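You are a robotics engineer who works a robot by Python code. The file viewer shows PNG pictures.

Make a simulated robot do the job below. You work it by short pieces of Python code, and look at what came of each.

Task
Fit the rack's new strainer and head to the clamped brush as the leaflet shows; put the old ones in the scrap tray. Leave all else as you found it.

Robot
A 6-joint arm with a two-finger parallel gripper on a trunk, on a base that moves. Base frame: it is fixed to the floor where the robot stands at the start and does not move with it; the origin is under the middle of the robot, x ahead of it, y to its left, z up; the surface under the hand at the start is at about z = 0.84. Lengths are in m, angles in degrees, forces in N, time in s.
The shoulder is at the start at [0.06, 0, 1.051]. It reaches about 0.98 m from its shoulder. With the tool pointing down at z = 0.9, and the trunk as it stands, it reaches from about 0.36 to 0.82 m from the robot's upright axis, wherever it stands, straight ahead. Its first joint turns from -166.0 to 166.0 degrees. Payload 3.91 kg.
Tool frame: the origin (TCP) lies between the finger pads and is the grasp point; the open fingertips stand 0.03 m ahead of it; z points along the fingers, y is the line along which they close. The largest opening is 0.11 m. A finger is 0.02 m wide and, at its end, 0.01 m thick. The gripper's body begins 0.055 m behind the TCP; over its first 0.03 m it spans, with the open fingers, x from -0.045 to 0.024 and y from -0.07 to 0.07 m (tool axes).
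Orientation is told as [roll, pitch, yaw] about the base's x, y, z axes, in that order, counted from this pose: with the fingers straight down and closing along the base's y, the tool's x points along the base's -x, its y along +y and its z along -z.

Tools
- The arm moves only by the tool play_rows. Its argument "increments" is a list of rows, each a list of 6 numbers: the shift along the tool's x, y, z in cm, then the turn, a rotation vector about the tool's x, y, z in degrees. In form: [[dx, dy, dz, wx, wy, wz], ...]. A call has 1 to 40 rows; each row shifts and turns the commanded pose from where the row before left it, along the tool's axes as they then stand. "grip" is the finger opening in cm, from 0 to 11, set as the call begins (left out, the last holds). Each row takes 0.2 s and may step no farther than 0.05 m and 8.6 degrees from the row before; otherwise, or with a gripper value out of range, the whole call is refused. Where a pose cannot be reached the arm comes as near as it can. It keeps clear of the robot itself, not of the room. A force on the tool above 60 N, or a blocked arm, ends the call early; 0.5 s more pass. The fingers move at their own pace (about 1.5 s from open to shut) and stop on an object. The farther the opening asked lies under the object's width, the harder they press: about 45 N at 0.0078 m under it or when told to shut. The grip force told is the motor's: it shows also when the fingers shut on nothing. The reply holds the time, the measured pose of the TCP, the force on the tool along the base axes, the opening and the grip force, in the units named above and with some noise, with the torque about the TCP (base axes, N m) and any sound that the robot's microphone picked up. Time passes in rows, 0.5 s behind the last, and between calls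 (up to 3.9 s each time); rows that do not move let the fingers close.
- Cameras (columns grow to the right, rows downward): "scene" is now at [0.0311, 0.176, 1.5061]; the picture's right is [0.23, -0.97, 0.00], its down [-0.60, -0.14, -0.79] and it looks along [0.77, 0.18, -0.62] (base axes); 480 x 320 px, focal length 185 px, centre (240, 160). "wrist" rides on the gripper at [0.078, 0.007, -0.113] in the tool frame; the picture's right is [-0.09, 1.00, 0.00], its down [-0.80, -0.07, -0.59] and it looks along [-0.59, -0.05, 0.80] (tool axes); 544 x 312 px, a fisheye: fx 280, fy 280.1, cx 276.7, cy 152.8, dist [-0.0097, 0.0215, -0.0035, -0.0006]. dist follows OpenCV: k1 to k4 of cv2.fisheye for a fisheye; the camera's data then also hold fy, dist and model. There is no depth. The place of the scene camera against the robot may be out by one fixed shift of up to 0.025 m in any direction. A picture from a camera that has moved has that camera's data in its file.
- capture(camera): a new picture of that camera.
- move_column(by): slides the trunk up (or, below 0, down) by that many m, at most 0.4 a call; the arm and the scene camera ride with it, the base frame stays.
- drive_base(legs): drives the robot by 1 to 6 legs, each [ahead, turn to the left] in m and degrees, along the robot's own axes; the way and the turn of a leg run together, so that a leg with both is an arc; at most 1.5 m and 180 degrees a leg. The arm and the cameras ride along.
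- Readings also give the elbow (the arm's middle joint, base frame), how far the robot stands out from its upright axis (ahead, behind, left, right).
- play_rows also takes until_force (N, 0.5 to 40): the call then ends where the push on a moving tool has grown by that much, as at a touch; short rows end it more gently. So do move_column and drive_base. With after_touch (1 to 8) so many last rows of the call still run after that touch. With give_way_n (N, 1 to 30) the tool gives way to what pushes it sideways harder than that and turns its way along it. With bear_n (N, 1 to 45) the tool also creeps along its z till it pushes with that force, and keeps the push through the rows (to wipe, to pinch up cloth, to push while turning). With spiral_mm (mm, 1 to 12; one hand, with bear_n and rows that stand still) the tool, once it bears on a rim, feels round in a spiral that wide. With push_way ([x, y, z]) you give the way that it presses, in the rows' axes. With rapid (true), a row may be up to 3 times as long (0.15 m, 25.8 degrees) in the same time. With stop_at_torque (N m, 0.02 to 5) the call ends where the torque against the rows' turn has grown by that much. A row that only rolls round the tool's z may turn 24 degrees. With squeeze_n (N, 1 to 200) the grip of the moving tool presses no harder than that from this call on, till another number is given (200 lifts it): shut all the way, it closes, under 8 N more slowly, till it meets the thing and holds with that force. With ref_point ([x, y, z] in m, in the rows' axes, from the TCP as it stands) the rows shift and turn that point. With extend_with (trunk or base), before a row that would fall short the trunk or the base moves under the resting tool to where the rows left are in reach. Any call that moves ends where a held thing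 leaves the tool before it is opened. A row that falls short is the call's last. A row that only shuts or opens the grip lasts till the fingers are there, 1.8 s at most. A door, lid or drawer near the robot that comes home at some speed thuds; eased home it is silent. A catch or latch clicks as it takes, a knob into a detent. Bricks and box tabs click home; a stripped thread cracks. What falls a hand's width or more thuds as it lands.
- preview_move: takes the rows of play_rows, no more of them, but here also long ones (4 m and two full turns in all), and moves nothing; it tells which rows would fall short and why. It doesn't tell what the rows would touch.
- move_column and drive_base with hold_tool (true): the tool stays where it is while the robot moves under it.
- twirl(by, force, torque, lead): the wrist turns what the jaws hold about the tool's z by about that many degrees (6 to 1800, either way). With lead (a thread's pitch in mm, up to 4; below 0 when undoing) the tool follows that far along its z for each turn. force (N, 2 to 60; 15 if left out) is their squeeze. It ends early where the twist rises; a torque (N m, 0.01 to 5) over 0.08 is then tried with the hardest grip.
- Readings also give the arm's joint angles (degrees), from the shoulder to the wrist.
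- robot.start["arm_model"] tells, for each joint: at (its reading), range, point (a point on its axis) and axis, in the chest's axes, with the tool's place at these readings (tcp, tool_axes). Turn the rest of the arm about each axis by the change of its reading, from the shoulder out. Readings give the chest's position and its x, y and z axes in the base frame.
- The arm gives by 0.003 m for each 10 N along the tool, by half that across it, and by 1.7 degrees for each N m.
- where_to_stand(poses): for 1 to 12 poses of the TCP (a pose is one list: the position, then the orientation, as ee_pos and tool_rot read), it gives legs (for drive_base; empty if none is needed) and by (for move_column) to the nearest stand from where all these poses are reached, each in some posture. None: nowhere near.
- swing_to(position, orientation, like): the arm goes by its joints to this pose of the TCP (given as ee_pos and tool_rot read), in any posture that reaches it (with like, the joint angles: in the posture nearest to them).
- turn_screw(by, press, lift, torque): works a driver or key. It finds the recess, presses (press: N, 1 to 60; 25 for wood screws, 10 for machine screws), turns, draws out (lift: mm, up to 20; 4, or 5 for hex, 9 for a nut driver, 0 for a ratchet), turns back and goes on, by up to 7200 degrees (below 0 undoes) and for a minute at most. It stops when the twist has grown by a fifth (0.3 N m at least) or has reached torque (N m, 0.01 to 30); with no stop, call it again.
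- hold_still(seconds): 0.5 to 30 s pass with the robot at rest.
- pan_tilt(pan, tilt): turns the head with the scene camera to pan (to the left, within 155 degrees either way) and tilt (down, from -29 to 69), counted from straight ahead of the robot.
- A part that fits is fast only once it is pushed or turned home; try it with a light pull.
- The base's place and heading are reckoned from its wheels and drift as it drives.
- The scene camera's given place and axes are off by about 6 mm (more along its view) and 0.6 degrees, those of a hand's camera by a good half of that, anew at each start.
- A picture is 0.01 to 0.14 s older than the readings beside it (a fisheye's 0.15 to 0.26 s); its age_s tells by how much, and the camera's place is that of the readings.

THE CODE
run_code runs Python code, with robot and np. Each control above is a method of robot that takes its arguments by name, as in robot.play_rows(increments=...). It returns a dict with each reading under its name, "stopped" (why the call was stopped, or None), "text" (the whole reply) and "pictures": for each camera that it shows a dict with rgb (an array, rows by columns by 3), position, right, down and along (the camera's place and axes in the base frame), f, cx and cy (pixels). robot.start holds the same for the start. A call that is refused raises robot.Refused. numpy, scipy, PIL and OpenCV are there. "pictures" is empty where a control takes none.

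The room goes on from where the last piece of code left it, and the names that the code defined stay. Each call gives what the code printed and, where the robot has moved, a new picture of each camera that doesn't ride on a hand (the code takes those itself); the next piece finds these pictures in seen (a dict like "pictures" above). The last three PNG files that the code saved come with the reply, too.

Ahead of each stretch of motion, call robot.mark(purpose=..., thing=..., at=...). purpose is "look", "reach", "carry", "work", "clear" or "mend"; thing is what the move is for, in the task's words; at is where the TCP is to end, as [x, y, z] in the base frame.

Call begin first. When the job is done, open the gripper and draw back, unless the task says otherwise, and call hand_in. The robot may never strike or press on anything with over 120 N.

Request:
begin()

```text
The code runs in /workdir/runs/start0.
t: 0.0
ee_pos: [0.4271, -0.0468, 1.1237]
tool_rot: [-0.1, -0.1, 0.1]
wrist_force: [0.0, -0.7, -0.6]
torque: [0.03, 0.01, 0.0]
gripper_width: 0.1101
grip_force: 0.1
joint angles: [7.3, -2.7, 0.0, 118.0, 0.0, 64.7, -7.3]
elbow: [0.0791, -0.0022, 1.4541]
trunk travel left (down, up): [-0.476, 0.134]
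robot x, y, heading: [-0.0001, -0.0015, 0.1]
stands out: [0.473, 0.26, 0.263, 0.263]
chest position: [-0.0004, 0.0012, 1.05]
chest axes: [[1.0, 0.0, -0.0001], [0.0, 1.0, 0.0], [0.0001, 0.0, 1.0]]
head pan, tilt: [13.6, 38.0]
at 0 s; pictures: scene
```

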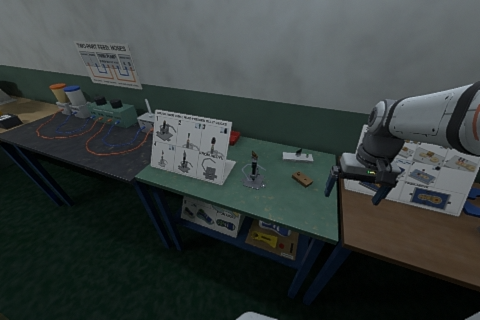

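```python
from PIL import Image
import cv2, json
print({k:v for k,v in robot.start.items() if k not in ('pictures',)})
def save(p,name,s=1,crop=None):
    im=Image.fromarray(p['rgb'])
    if crop: im=im.crop(crop)
    im=im.resize((int(im.width*s),int(im.height*s)),Image.LANCZOS); im.save(name)
r=robot.capture(camera='scene'); S0=r['pictures']['scene']
print({k:v for k,v in S0.items() if k!='rgb'})
save(S0,'s0.png',6,(140,95,350,215))
r=robot.capture(camera='wrist'); W0=r['pictures']['wrist']
print({k:v for k,v in W0.items() if k!='rgb'})
save(W0,'w0.png',2.5)
```

```text
{'stopped': None, 'text': 't: 0.0\nee_pos: [0.4271, -0.0468, 1.1237]\ntool_rot: [-0.1, -0.1, 0.1]\nwrist_force: [0.0, -0.7, -0.6]\ntorque: [0.03, 0.01, 0.0]\ngripper_width: 0.1101\ngrip_force: 0.1\njoint angles: [7.3, -2.7, 0.0, 118.0, 0.0, 64.7, -7.3]\nelbow: [0.0791, -0.0022, 1.4541]\ntrunk travel left (down, up): [-0.476, 0.134]\nrobot x, y, heading: [-0.0001, -0.0015, 0.1]\nstands out: [0.473, 0.26, 0.263, 0.263]\nchest position: [-0.0004, 0.0012, 1.05]\nchest axes: [[1.0, 0.0, -0.0001], [0.0, 1.0, 0.0], [0.0001, 0.0, 1.0]]\nhead pan, tilt: [13.6, 38.0]', 't': 0.0, 'ee_pos': [0.4271, -0.0468, 1.1237], 'tool_rot': [-0.1, -0.1, 0.1], 'wrist_force': [0.0, -0.7, -0.6], 'torque': [0.03, 0.01, 0.0], 'gripper_width': 0.1101, 'grip_force': 0.1, 'joint angles': [7.3, -2.7, 0.0, 118.0, 0.0, 64.7, -7.3], 'elbow': [0.0791, -0.0022, 1.4541], 'trunk travel left (down, up)': [-0.476, 0.134], 'robot x, y, heading': [-0.0001, -0.0015, 0.1], 'stands out': [0.473, 0.26, 0.263, 0.263], 'chest position': [-0.0004, 0.0012, 1.05], 'chest axes': [[1.0, 0.0, -0.0001], [0.0, 1.0, 0.0], [0.0001, 0.0, 1.0]], 'head pan, tilt': [13.6, 38.0], 'arm_model': {'at': [7.28, -2.67, 0.0, 117.97, 0.0, 64.69, -7.28], 'range': [[-164.0, 164.0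], [-84.0, 118.0], [0.0, 0.0], [2.0, 147.0], [-164.0, 164.0], [-115.0, 115.0], [-172.0, 172.0]], 'point': [[0.06, 0.0, -0.1598], [0.0599, 0.0, 0.0002], [0.0544, 0.0007, 0.12], [0.0789, -0.0025, 0.4015], [0.2011, -0.0181, 0.3851], [0.4267, -0.0469, 0.2775], [0.4267, -0.0469, 0.2075]], 'axis': [[0.0001, 0.0, -1.0], [0.1267, 0.9919, 0.0], [0.0, 0.0, 0.0], [0.1267, 0.9919, 0.0], [0.8968, -0.1146, -0.4273], [0.1267, 0.9919, 0.0], [0.0001, 0.0, -1.0]], 'slides': [False, False, False, False, False, False, False], 'tcp': [0.4268, -0.0469, 0.0725], 'tool_axes': [[-1.0, 0.0, -0.0001], [0.0, 1.0, 0.0], [0.0001, 0.0, -1.0]]}}
{'position': array([0.0311, 0.176 , 1.5061]), 'right': array([ 0.2344, -0.9721,  0.    ]), 'down': array([-0.5982, -0.1443, -0.7882]), 'along': array([ 0.7663,  0.1848, -0.6154]), 'f': 185.2, 'cx': 240.0, 'cy': 160.0, 'age_s': 0.04}
{'position': array([ 0.3475, -0.0393,  1.2374]), 'right': array([8.840e-02, 9.961e-01, 2.000e-04]), 'down': array([ 0.801 , -0.0713,  0.5944]), 'along': array([ 0.5921, -0.0524, -0.8042]), 'f': 280.0, 'cx': 276.7, 'cy': 152.8, 'fy': 280.1, 'dist': array([-0.0097,  0.0215, -0.0035, -0.0006]), 'model': 'fisheye', 'age_s': 0.206}
at 0 s; pictures: s0.png, w0.png
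```

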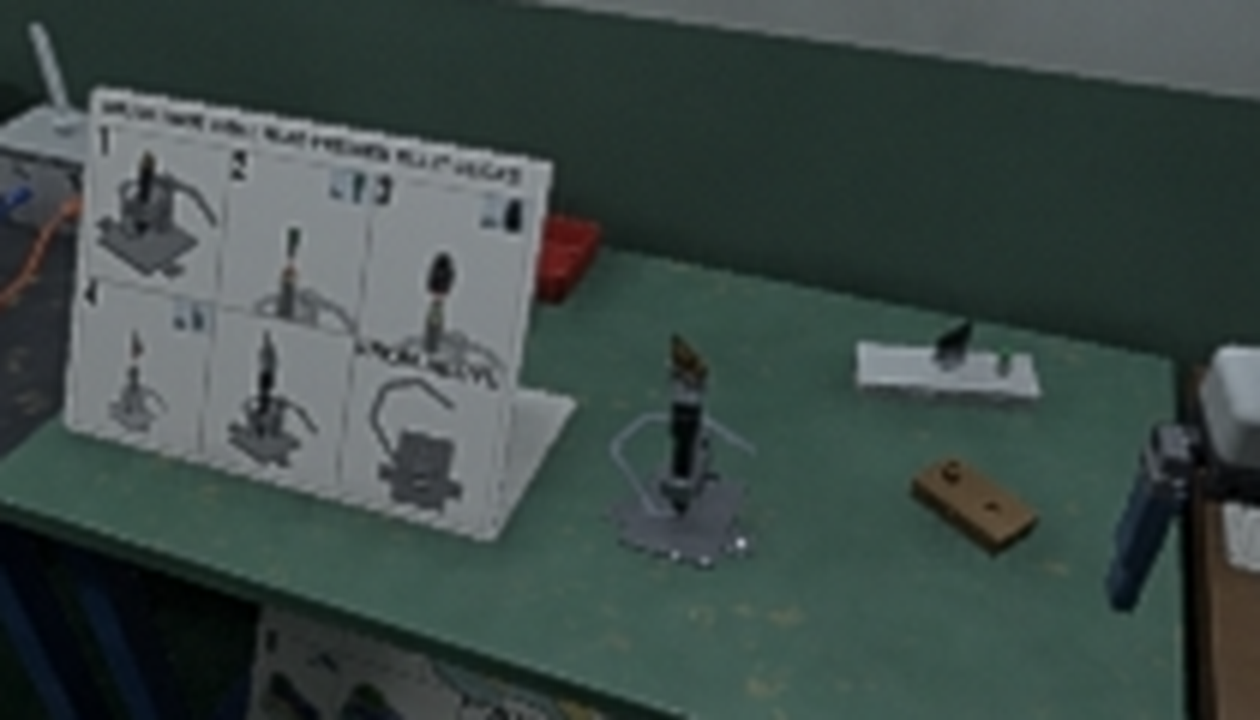

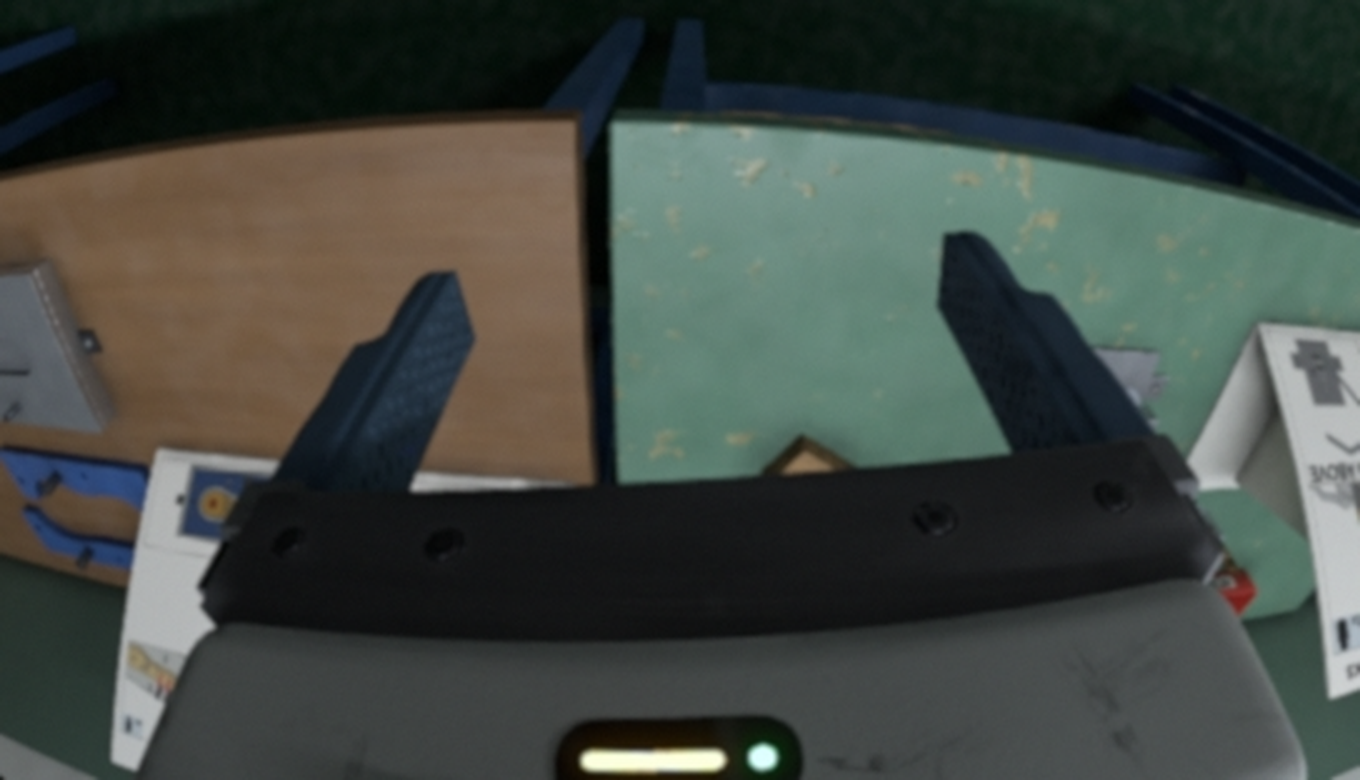

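```python
from scipy.spatial.transform import Rotation as Rot
def ray(p,u,v):
    if p.get('model')=='fisheye':
        K=np.array([[p['f'],0,p['cx']],[0,p['fy'],p['cy']],[0,0,1]])
        x=(u-p['cx'])/p['f']; y=(v-p['cy'])/p['fy']; td=np.hypot(x,y); th=td; k=p['dist']
        for i in range(20): th=td/(1+k[0]*th**2+k[1]*th**4+k[2]*th**6+k[3]*th**8)
        s=np.sin(th)/max(td,1e-9); d=np.array([x*s,y*s,np.cos(th)])
    else:
        d=np.array([(u-p['cx'])/p['f'],(v-p['cy'])/p['f'],1.])
    d=d[0]*p['right']+d[1]*p['down']+d[2]*p['along']
    return np.array(p['position']),d/np.linalg.norm(d)
def onz(p,u,v,z=0.84):
    o,d=ray(p,u,v); return o+d*(z-o[2])/d[2]
def proj(p,X):
    X=np.atleast_2d(X)-p['position']
    x=X@p['right'];y=X@p['down'];z=X@p['along']
    if p.get('model')=='fisheye':
        r=np.hypot(x,y); th=np.arctan2(r,z);k=p['dist']
        td=th*(1+k[0]*th**2+k[1]*th**4+k[2]*th**6+k[3]*th**8)
        return np.stack([p['cx']+p['f']*td*x/np.maximum(r,1e-9),p['cy']+p['fy']*td*y/np.maximum(r,1e-9)],-1)
    return np.stack([p['cx']+p['f']*x/z,p['cy']+p['f']*y/z],-1)
def tri(obs):
    A=np.zeros((3,3));b=np.zeros(3);rs=[ray(*o) for o in obs]
    for o,d in rs:
        M=np.eye(3)-np.outer(d,d);A+=M;b+=M@o
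    X=np.linalg.solve(A,b)
    return X,[np.linalg.norm(np.cross(X-o,d)) for o,d in rs]
np.set_printoptions(precision=4,suppress=True)
c=lambda u,v:(140+u/6,95+v/6)
for n,(u,v) in dict(clamp=(682,525),leafL=(68,428),leafR=(495,540),leafback=(575,402),rackL=(858,385),rackR=(1040,395),wood=(975,510),tray=(555,300),tray2=(600,245),tabBR=(1175,358),tabFL=(0,495)).items():
    print(n,onz(S0,*c(u,v)))
print('table corner',onz(S0,338,240),onz(W0,612/2.5,122/2.5), tri([(S0,338,240),(W0,612/2.5,122/2.5)]))
print('leaf',tri([(S0,*c(495,540)),(W0,1260/2.5,324/2.5)]))
def avg(cam,n=8):
    ps=[robot.capture(camera=cam)['pictures'][cam] for i in range(n)]
    p=dict(ps[-1]); p['rgbf']=np.mean([q['rgb'].astype(float) for q in ps],0); p['rgb']=np.clip(p['rgbf']+.5,0,255).astype(np.uint8)
    for k in ('position','right','down','along'): p[k]=np.mean([q[k] for q in ps],0)
    return p
S0=avg('scene',10)
save(S0,'s0.png',3)
save(S0,'s1.png',12,(145,105,245,190))
print(robot.capture(camera='scene')['text'])
```

```text
clamp [0.697  0.2655 0.84  ]
leafL [0.6881 0.8451 0.84  ]
leafR [0.6433 0.4133 0.84  ]
leafback [0.8367 0.395  0.84  ]
rackL [0.9275 0.1322 0.84  ]
rackR [ 0.9528 -0.0401  0.84  ]
wood [0.7735 0.025  0.84  ]
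tray [1.0036 0.4608 0.84  ]
tray2 [1.1284 0.4406 0.84  ]
tabBR [ 1.048 -0.177  0.84 ]
tabFL [0.5942 0.8481 0.84  ]
table corner [ 0.4715 -0.0971  0.84  ] [ 0.4501 -0.0945  0.84  ] (array([ 0.4428, -0.0851,  0.8791]), [np.float64(0.004886339996788593), np.float64(0.004886339996788718)])
leaf (array([0.6146, 0.4027, 0.8617]), [np.float64(0.0066099614967544615), np.float64(0.006609961496754459)])
taken
at 0 s; pictures: s0.png, s1.png
```

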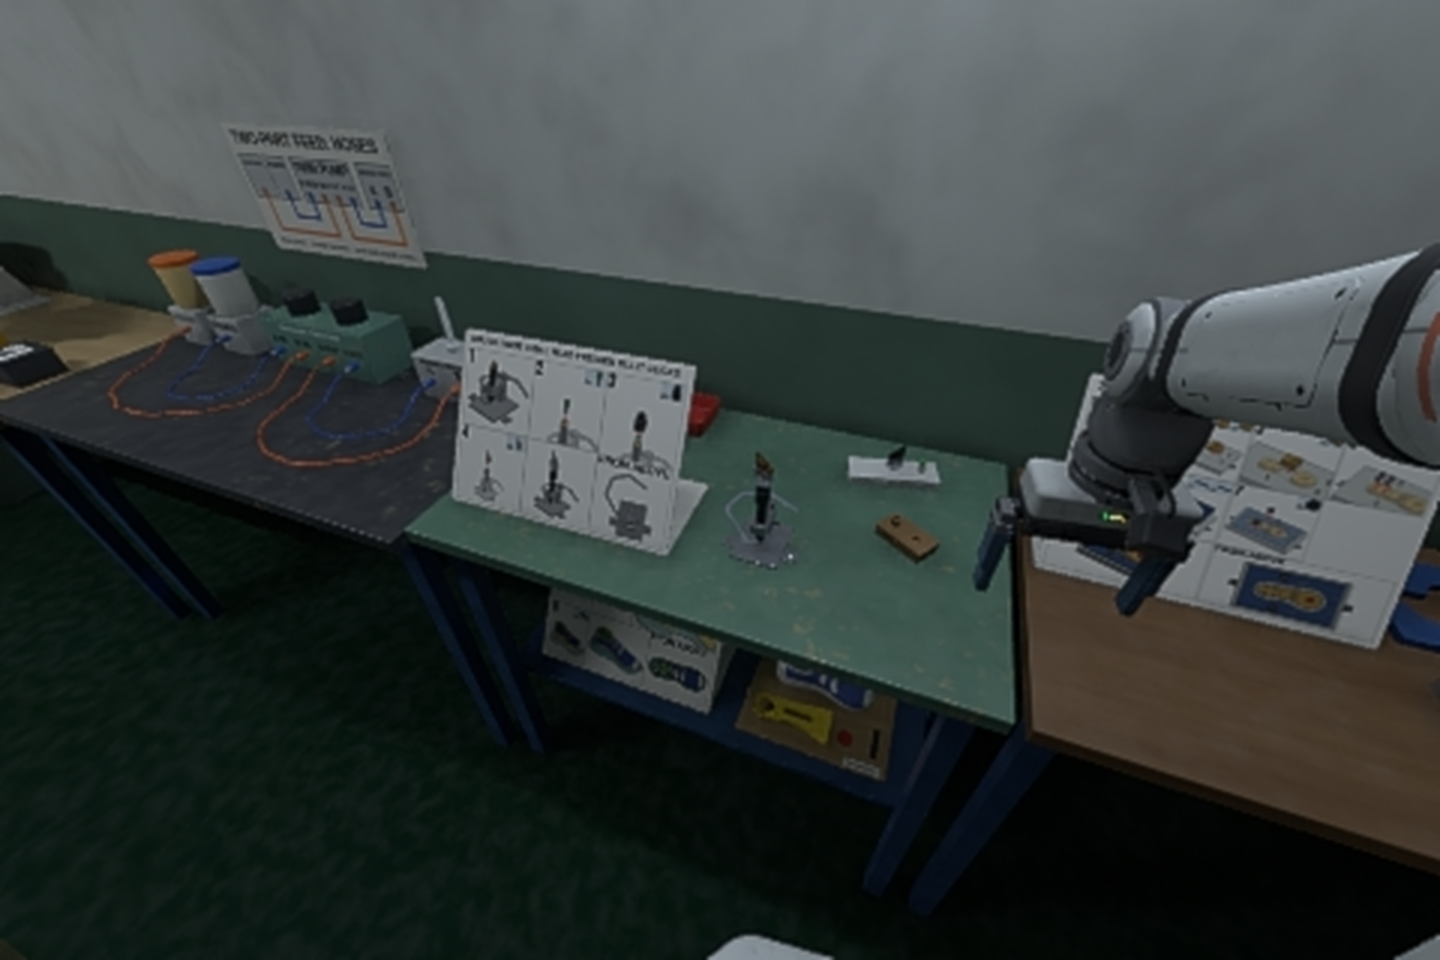

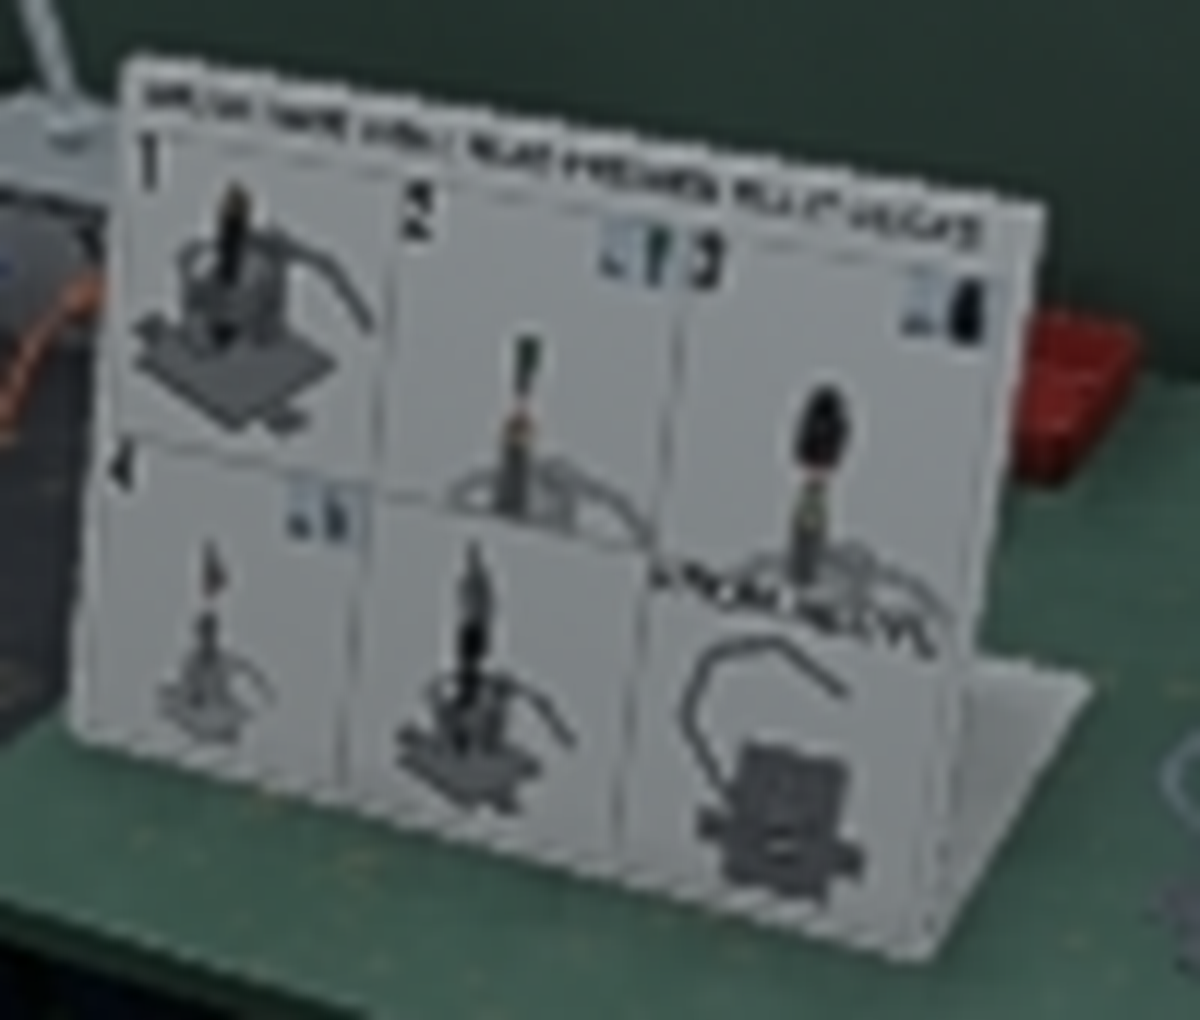

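```python
BL=onz(S0,*c(68,428));BR=onz(S0,*c(495,540));e=(BL-BR)/np.linalg.norm(BL-BR)
def onplane(p,u,v,P,n):
    o,d=ray(p,u,v); return o+d*((P-o)@n)/(d@n)
print(onplane(S0,*c(93,88),BL,e),onplane(S0,*c(553,160),BR,e))
print('wrist BR',onz(W0,1260/2.5,324/2.5),'plate',onz(W0,1158/2.5,350/2.5))
for u,v in [(612,122),(900,135),(1150,178),(1355,228)]: print('edge',onz(W0,u/2.5,v/2.5))
print('brush top',onplane(S0,*c(680,337),np.array([0.68,0,0]),np.array([1.,0,0])))
print(robot.where_to_stand(poses=[[0.67,0.265,0.97,0,0,0],[0.67,0.265,1.1,0,0,0],[0.93,0.03,0.88,0,0,0],[0.94,-0.01,0.88,0,0,0],[0.94,-0.01,1.0,0,0,0],[1.04,0.5,0.92,0,0,0]]))
print(robot.where_to_stand(poses=[[0.67,0.265,0.97,0,0,0],[0.67,0.265,1.1,0,0,0],[0.93,0.03,0.88,0,0,0],[0.94,-0.01,0.88,0,0,0],[0.94,-0.01,1.0,0,0,0]]))
```

```text
[0.8361 0.8298 1.1132] [0.794  0.3977 1.1141]
wrist BR [0.6218 0.4211 0.84  ] plate [0.6414 0.3102 0.84  ]
edge [ 0.4501 -0.0945  0.84  ]
edge [0.4692 0.0743 0.84  ]
edge [0.4959 0.2605 0.84  ]
edge [0.5284 0.5084 0.84  ]
brush top [0.68   0.2733 1.0442]
{'stopped': None, 'text': 'legs: [[0.0, 31.0], [0.4373, 0.0], [0.0, -31.0]]\nby: -0.1', 'legs': [[0.0, 31.0], [0.4373, 0.0], [0.0, -31.0]], 'by': -0.1, 'pictures': {}}
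{'stopped': None, 'text': 'legs: [[0.0, 31.0], [0.4373, 0.0], [0.0, -31.0]]\nby: -0.1', 'legs': [[0.0, 31.0], [0.4373, 0.0], [0.0, -31.0]], 'by': -0.1, 'pictures': {}}
at 0 s; pictures: scene
```

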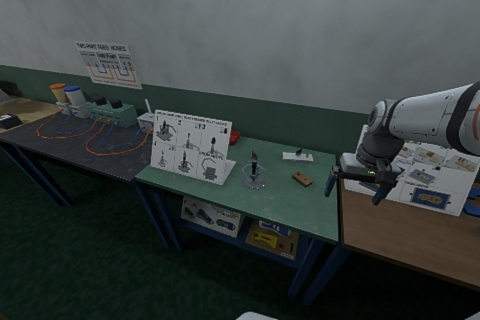

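```python
def gam(p,g=0.6):
    q=dict(p); a=p.get('rgbf',p['rgb'].astype(float)); q['rgb']=np.clip(255*(a/255)**g,0,255).astype(np.uint8); return q
save(gam(S0,0.5),'s0.png',5,(120,150,400,320))
for n,(u,v) in dict(FRfoot=(291,296),FLfoot=(180,250),nbfoot=(307,303)).items(): print(n,onz(S0,u,v,0))
print(onz(W0,688/2.5,22/2.5,0))
```

```text
FRfoot [ 0.5249 -0.0622  0.    ]
FLfoot [0.634  0.8241 0.    ]
nbfoot [ 0.51   -0.1664  0.    ]
[ 0.4979 -0.0588  0.    ]
at 0 s; pictures: s0.png
```

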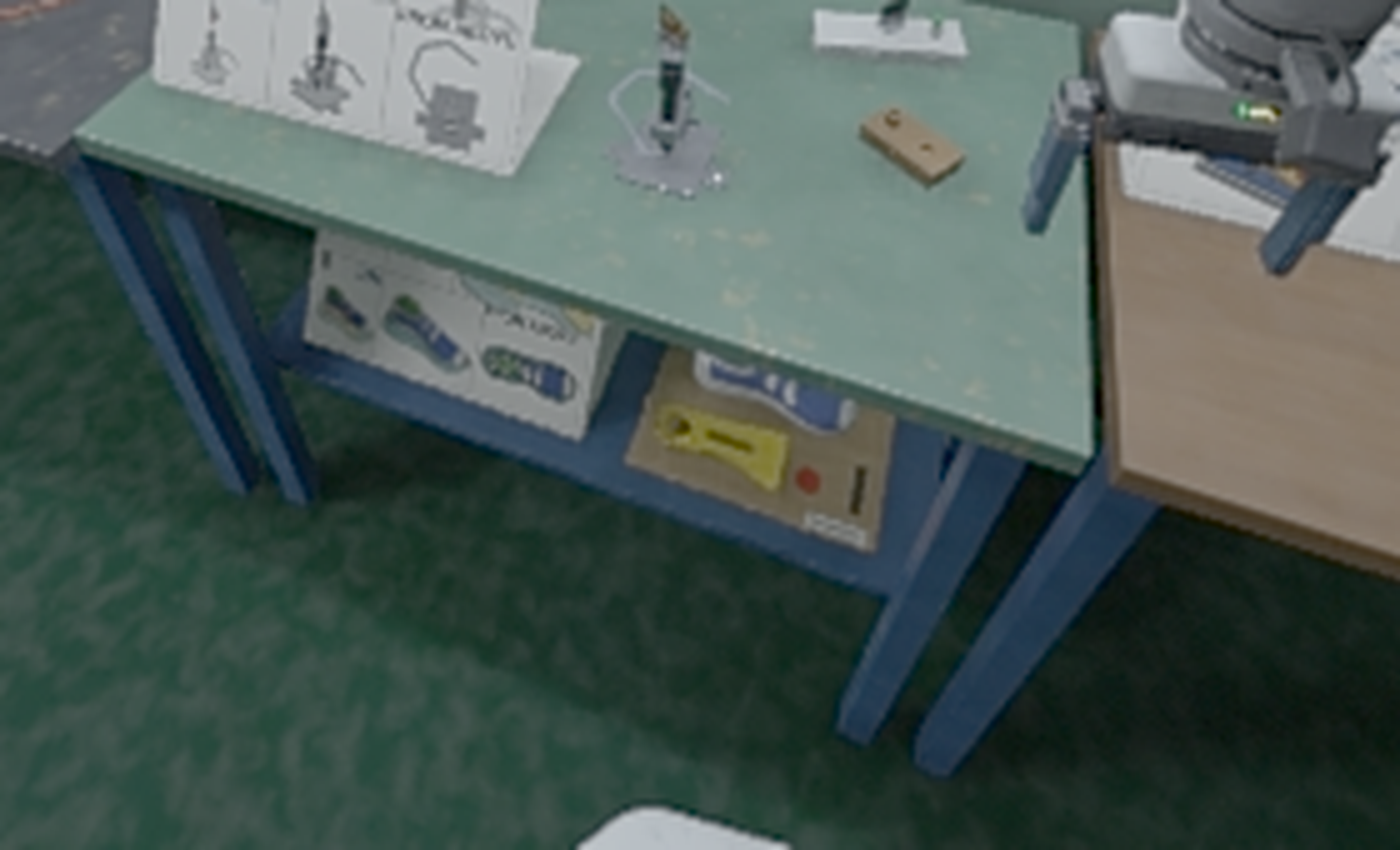

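```python
robot.mark(purpose='look',thing='the floor between the base and the bench',at=[0.4271,-0.0468,1.1237])
r=robot.pan_tilt(pan=-10,tilt=62); print(r['text'])
S1=avg('scene',4); save(gam(S1,0.6),'s0.png',3)
print({k:v for k,v in S1.items() if k not in('rgb','rgbf')})
```

```text
t: 1.3
ee_pos: [0.4271, -0.0468, 1.1237]
tool_rot: [-0.1, -0.1, 0.1]
wrist_force: [-0.1, 0.3, 0.3]
torque: [0.02, -0.03, 0.0]
gripper_width: 0.1101
grip_force: 0.0
joint angles: [7.3, -2.7, 0.0, 118.0, 0.0, 64.7, -7.3]
elbow: [0.0791, -0.0022, 1.4541]
trunk travel left (down, up): [-0.476, 0.134]
robot x, y, heading: [-0.0001, -0.0015, 0.1]
stands out: [0.473, 0.26, 0.263, 0.263]
chest position: [-0.0004, 0.0012, 1.05]
chest axes: [[1.0, 0.0, 0.0], [0.0, 1.0, 0.0], [0.0, 0.0, 1.0]]
head pan, tilt: [-10.0, 61.9]
{'position': array([0.0012, 0.1364, 1.4658]), 'right': array([-0.1733, -0.9849,  0.    ]), 'down': array([-0.8691,  0.1529, -0.4704]), 'along': array([ 0.4633, -0.0816, -0.8825]), 'f': 185.2, 'cx': 240.0, 'cy': 160.0, 'age_s': 0.022}
at 1 s; pictures: scene, s0.png
```

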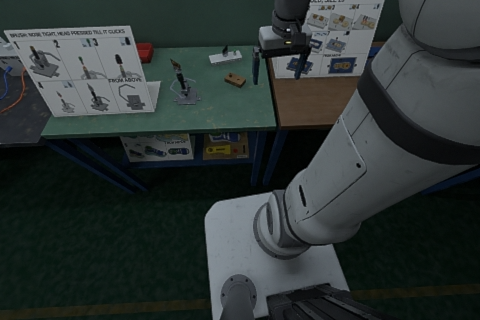

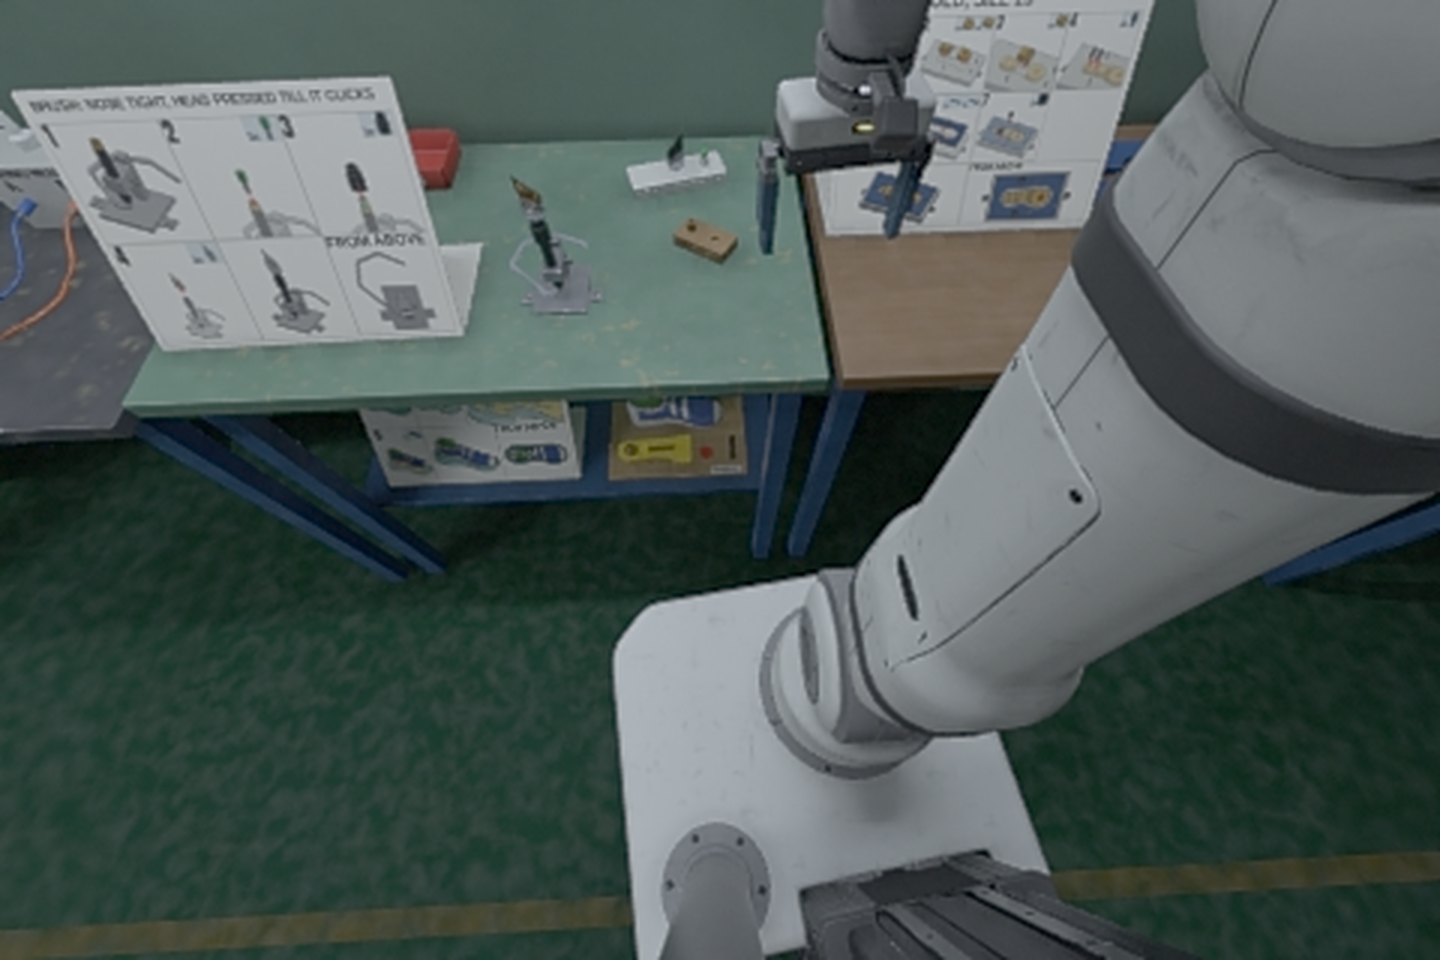

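```python
S1=avg('scene',12)
save(gam(S1,0.7),'s0.png',9,(0,20,165,120))
save(gam(S1,0.7),'s1.png',11,(130,35,255,110))
for z in (0.8,0.85):
    print(z,[onz(S1,u/3,v/3,z)[:2] for u,v in [(650,605),(614,650),(815,575),(1000,735),(1050,880),(850,690)]])
for n,(u,v,z) in dict(tabFR=(828,378,.84),tabFL=(124,407,.84),tabBR=(785,138,.84),tabB=(470,143,.84),leafBR=(464,334,.84),trayNR=(450,188,.84),trayFRtop=(452,131,.87),trayNRtop=(448,171,.87),rackL=(633,193,.84),rackR=(726,180,.84),wood=(705,240,.86),plate=(562,292,.845)).items(): print(n,onz(S1,u/3,v/3,z))
```

```text
0.8 [array([0.1963, 0.1882]), array([0.1507, 0.2357]), array([ 0.1983, -0.0184]), array([-0.0127, -0.1714]), array([-0.1435, -0.167 ]), array([ 0.0604, -0.0233])]
0.85 [array([0.1816, 0.1843]), array([0.1395, 0.2282]), array([ 0.1835, -0.0068]), array([-0.0117, -0.1483]), array([-0.1326, -0.1442]), array([ 0.0559, -0.0113])]
tabFR [ 0.4643 -0.1003  0.84  ]
tabFL [0.5833 0.8645 0.84  ]
tabBR [ 1.0334 -0.1707  0.84  ]
tabB [1.1208 0.4181 0.84  ]
leafBR [0.6374 0.4102 0.84  ]
trayNR [0.9905 0.4483 0.84  ]
trayFRtop [1.1104 0.4383 0.87  ]
trayNRtop [0.991  0.4392 0.87  ]
rackL [0.9204 0.1302 0.84  ]
rackR [ 0.9279 -0.0376  0.84  ]
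wood [0.7533 0.0284 0.86  ]
plate [0.6935 0.2623 0.845 ]
at 1 s; pictures: s0.png, s1.png
```

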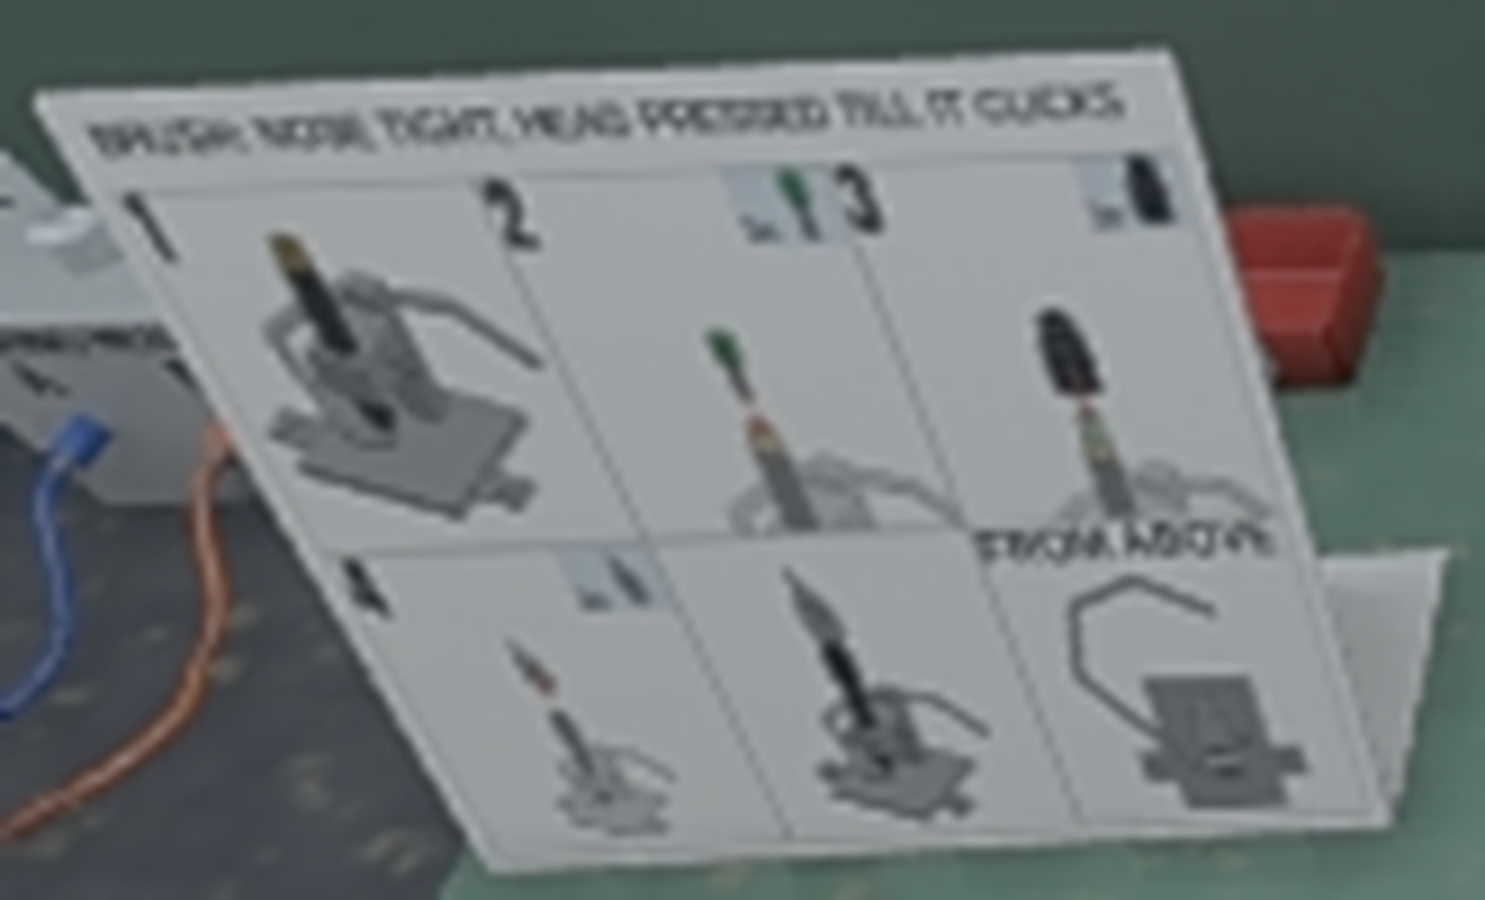

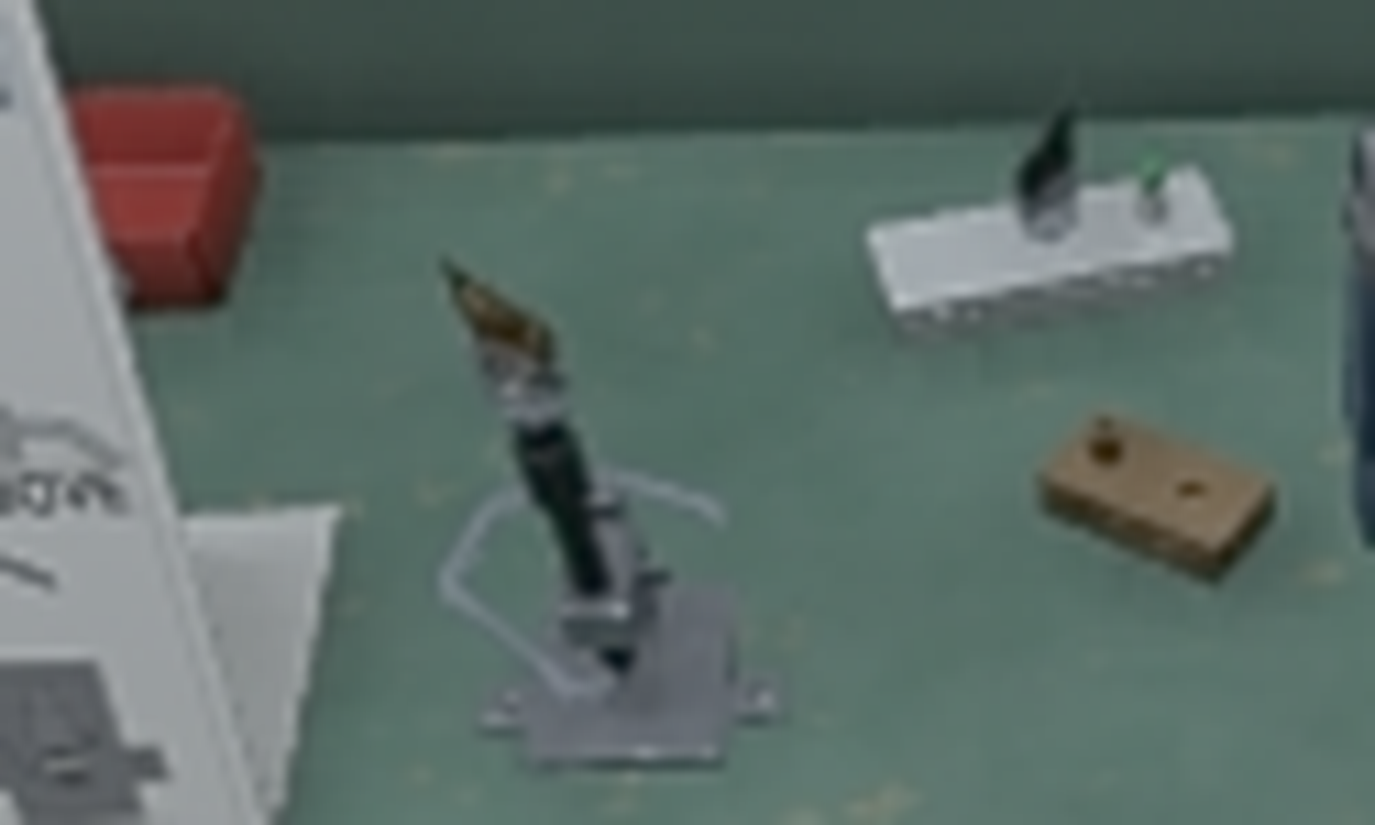

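```python
tx,ty,hd=0.215,0.19,-7.0
cd=np.degrees(np.arctan2(ty,tx)); h0=2*cd-hd; turn=hd-h0; Rr=np.hypot(tx,ty)/(2*np.sin(np.radians(-turn/2))); L=Rr*np.radians(-turn)
print(h0,turn,L)
robot.mark(purpose='reach',thing='the clamped brush',at=[0.633,0.092,1.124])
r=robot.drive_base(legs=[[0,h0],[L,turn]]); print(r['text'])
r=robot.pan_tilt(pan=12,tilt=62)
S2=avg('scene',10); W2=avg('wrist',6)
save(gam(S2,0.7),'s0.png',3); save(W2,'w0.png',2.5)
```

```text
89.93541083221822 -96.93541083221822 0.3242322784957226
t: 9.8
ee_pos: [0.6285, 0.1102, 1.1244]
tool_rot: [0.1, 0.0, -7.4]
wrist_force: [-0.3, 0.3, 0.8]
torque: [-0.02, 0.01, 0.03]
gripper_width: 0.1101
grip_force: 0.0
joint angles: [7.4, -2.6, 0.0, 117.9, 0.0, 64.8, -7.5]
elbow: [0.287, 0.2019, 1.4526]
trunk travel left (down, up): [-0.476, 0.134]
robot x, y, heading: [0.2121, 0.216, -7.4]
stands out: [0.474, 0.26, 0.263, 0.263]
chest position: [0.2116, 0.214, 1.0506]
chest axes: [[0.9916, -0.1297, -0.0004], [0.1297, 0.9916, 0.0], [0.0004, -0.0001, 1.0]]
head pan, tilt: [-10.0, 61.9]
cut short: leg 2
at 11 s; pictures: scene, s0.png, w0.png
```

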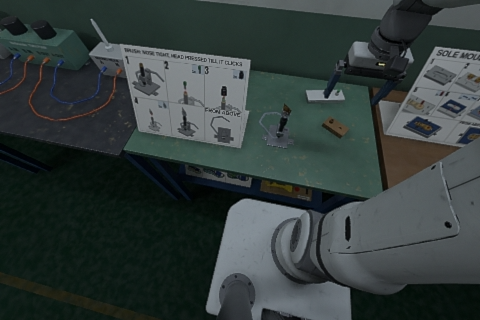

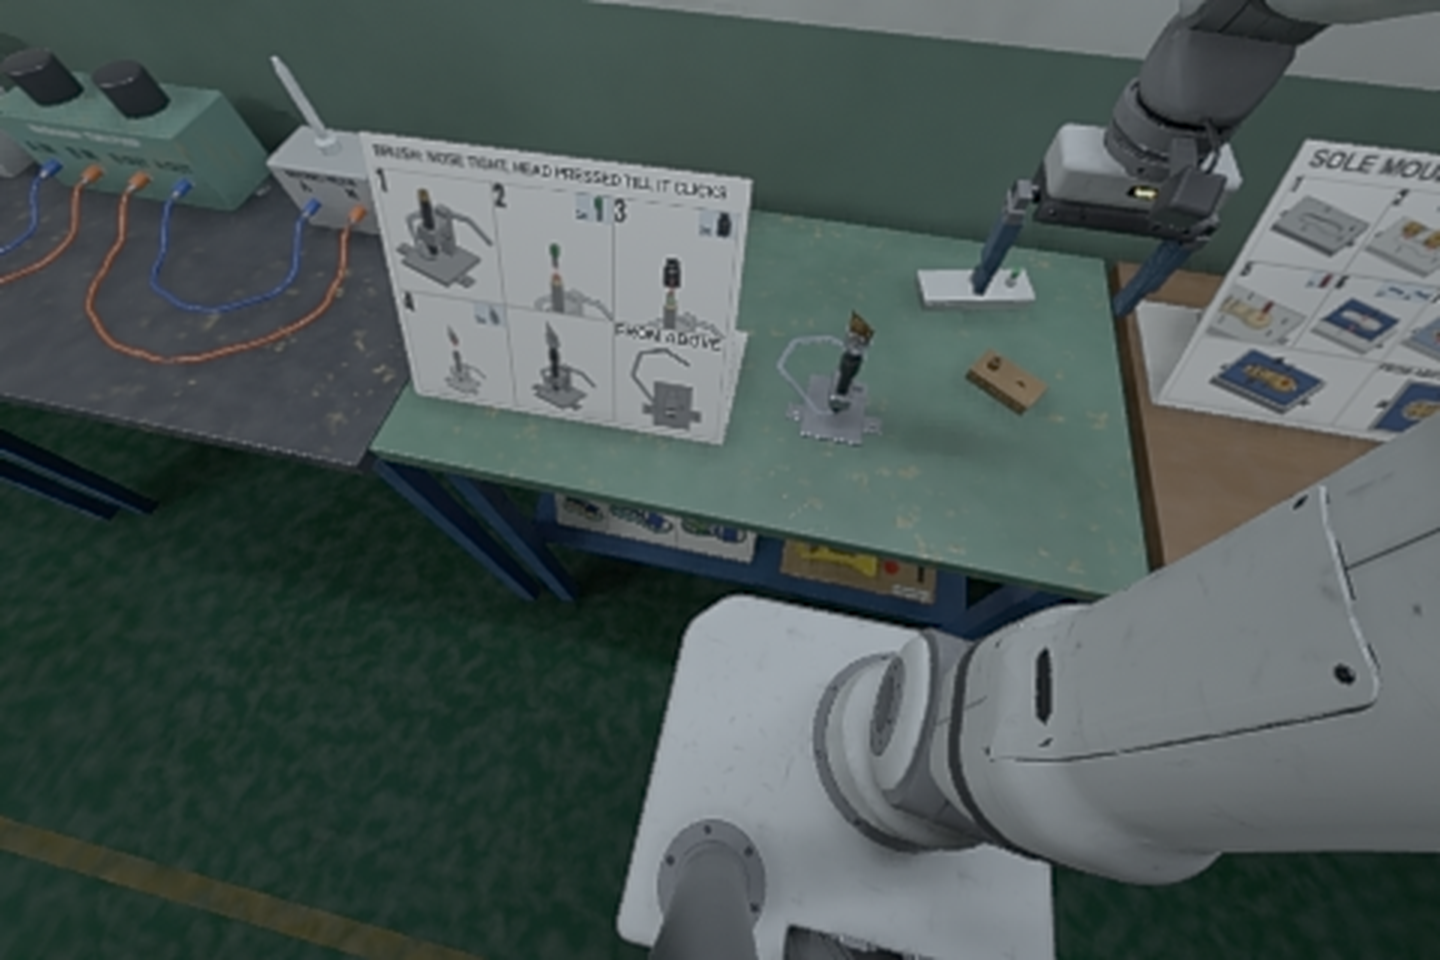

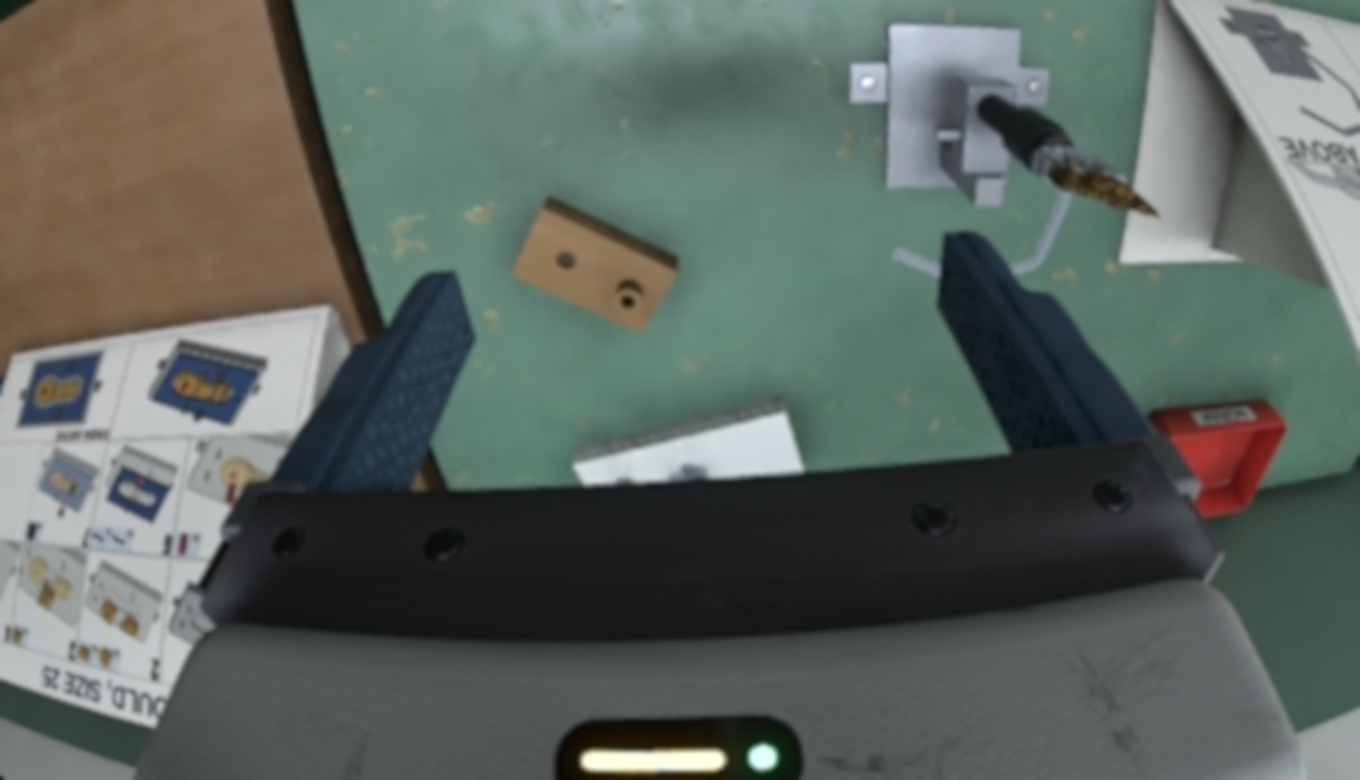

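```python
W2=avg('wrist',12)
save(W2,'w0.png',9,(330,0,490,110))
save(gam(S2,0.8),'s0.png',11,(115,38,255,152))
save(gam(S2,0.8),'s1.png',14,(250,85,355,155))
w=lambda u,v:(u/2.5,v/2.5)
for n,(u,v,z) in dict(p1=(891,25,.846),p2=(1020,31,.846),p3=(887,187,.846),s1=(867,83,.846),s2=(1034,86,.846),hole=(566,260,.86),peg=(628,298,.875),wd1=(513,270,.86),wd2=(640,331,.86),wd3=(678,270,.86),rack1=(574,466,.855),rack2=(786,410,.855),tr1=(1268,402,.84),tr2=(1285,424,.88),tr3=(1247,508,.88),tr4=(1150,412,.84),leafback=(1121,261,.84)).items(): print(n,onz(W2,*w(u,v),z))
print(tri([(W2,*w(1158,215)),(S2,852/3,311/3)]))
```

```text
p1 [0.6175 0.2257 0.846 ]
p2 [0.6286 0.3039 0.846 ]
p3 [0.7153 0.212  0.846 ]
s1 [0.6493 0.2074 0.846 ]
s2 [0.6631 0.3113 0.846 ]
hole [0.7162 0.0139 0.86  ]
peg [0.7425 0.047  0.875 ]
wd1 [ 0.7147 -0.0205  0.86  ]
wd2 [0.7754 0.0447 0.86  ]
wd3 [0.7383 0.0782 0.86  ]
rack1 [ 0.8828 -0.0362  0.855 ]
rack2 [0.8635 0.1266 0.855 ]
tr1 [0.9772 0.5916 0.84  ]
tr2 [0.9683 0.58   0.88  ]
tr3 [1.0778 0.5745 0.88  ]
tr4 [0.9526 0.4417 0.84  ]
leafback [0.798  0.3866 0.84  ]
(array([0.6625, 0.2744, 1.0395]), [np.float64(0.004733120782532725), np.float64(0.004733120782532636)])
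at 11 s; pictures: w0.png, s0.png, s1.png
```

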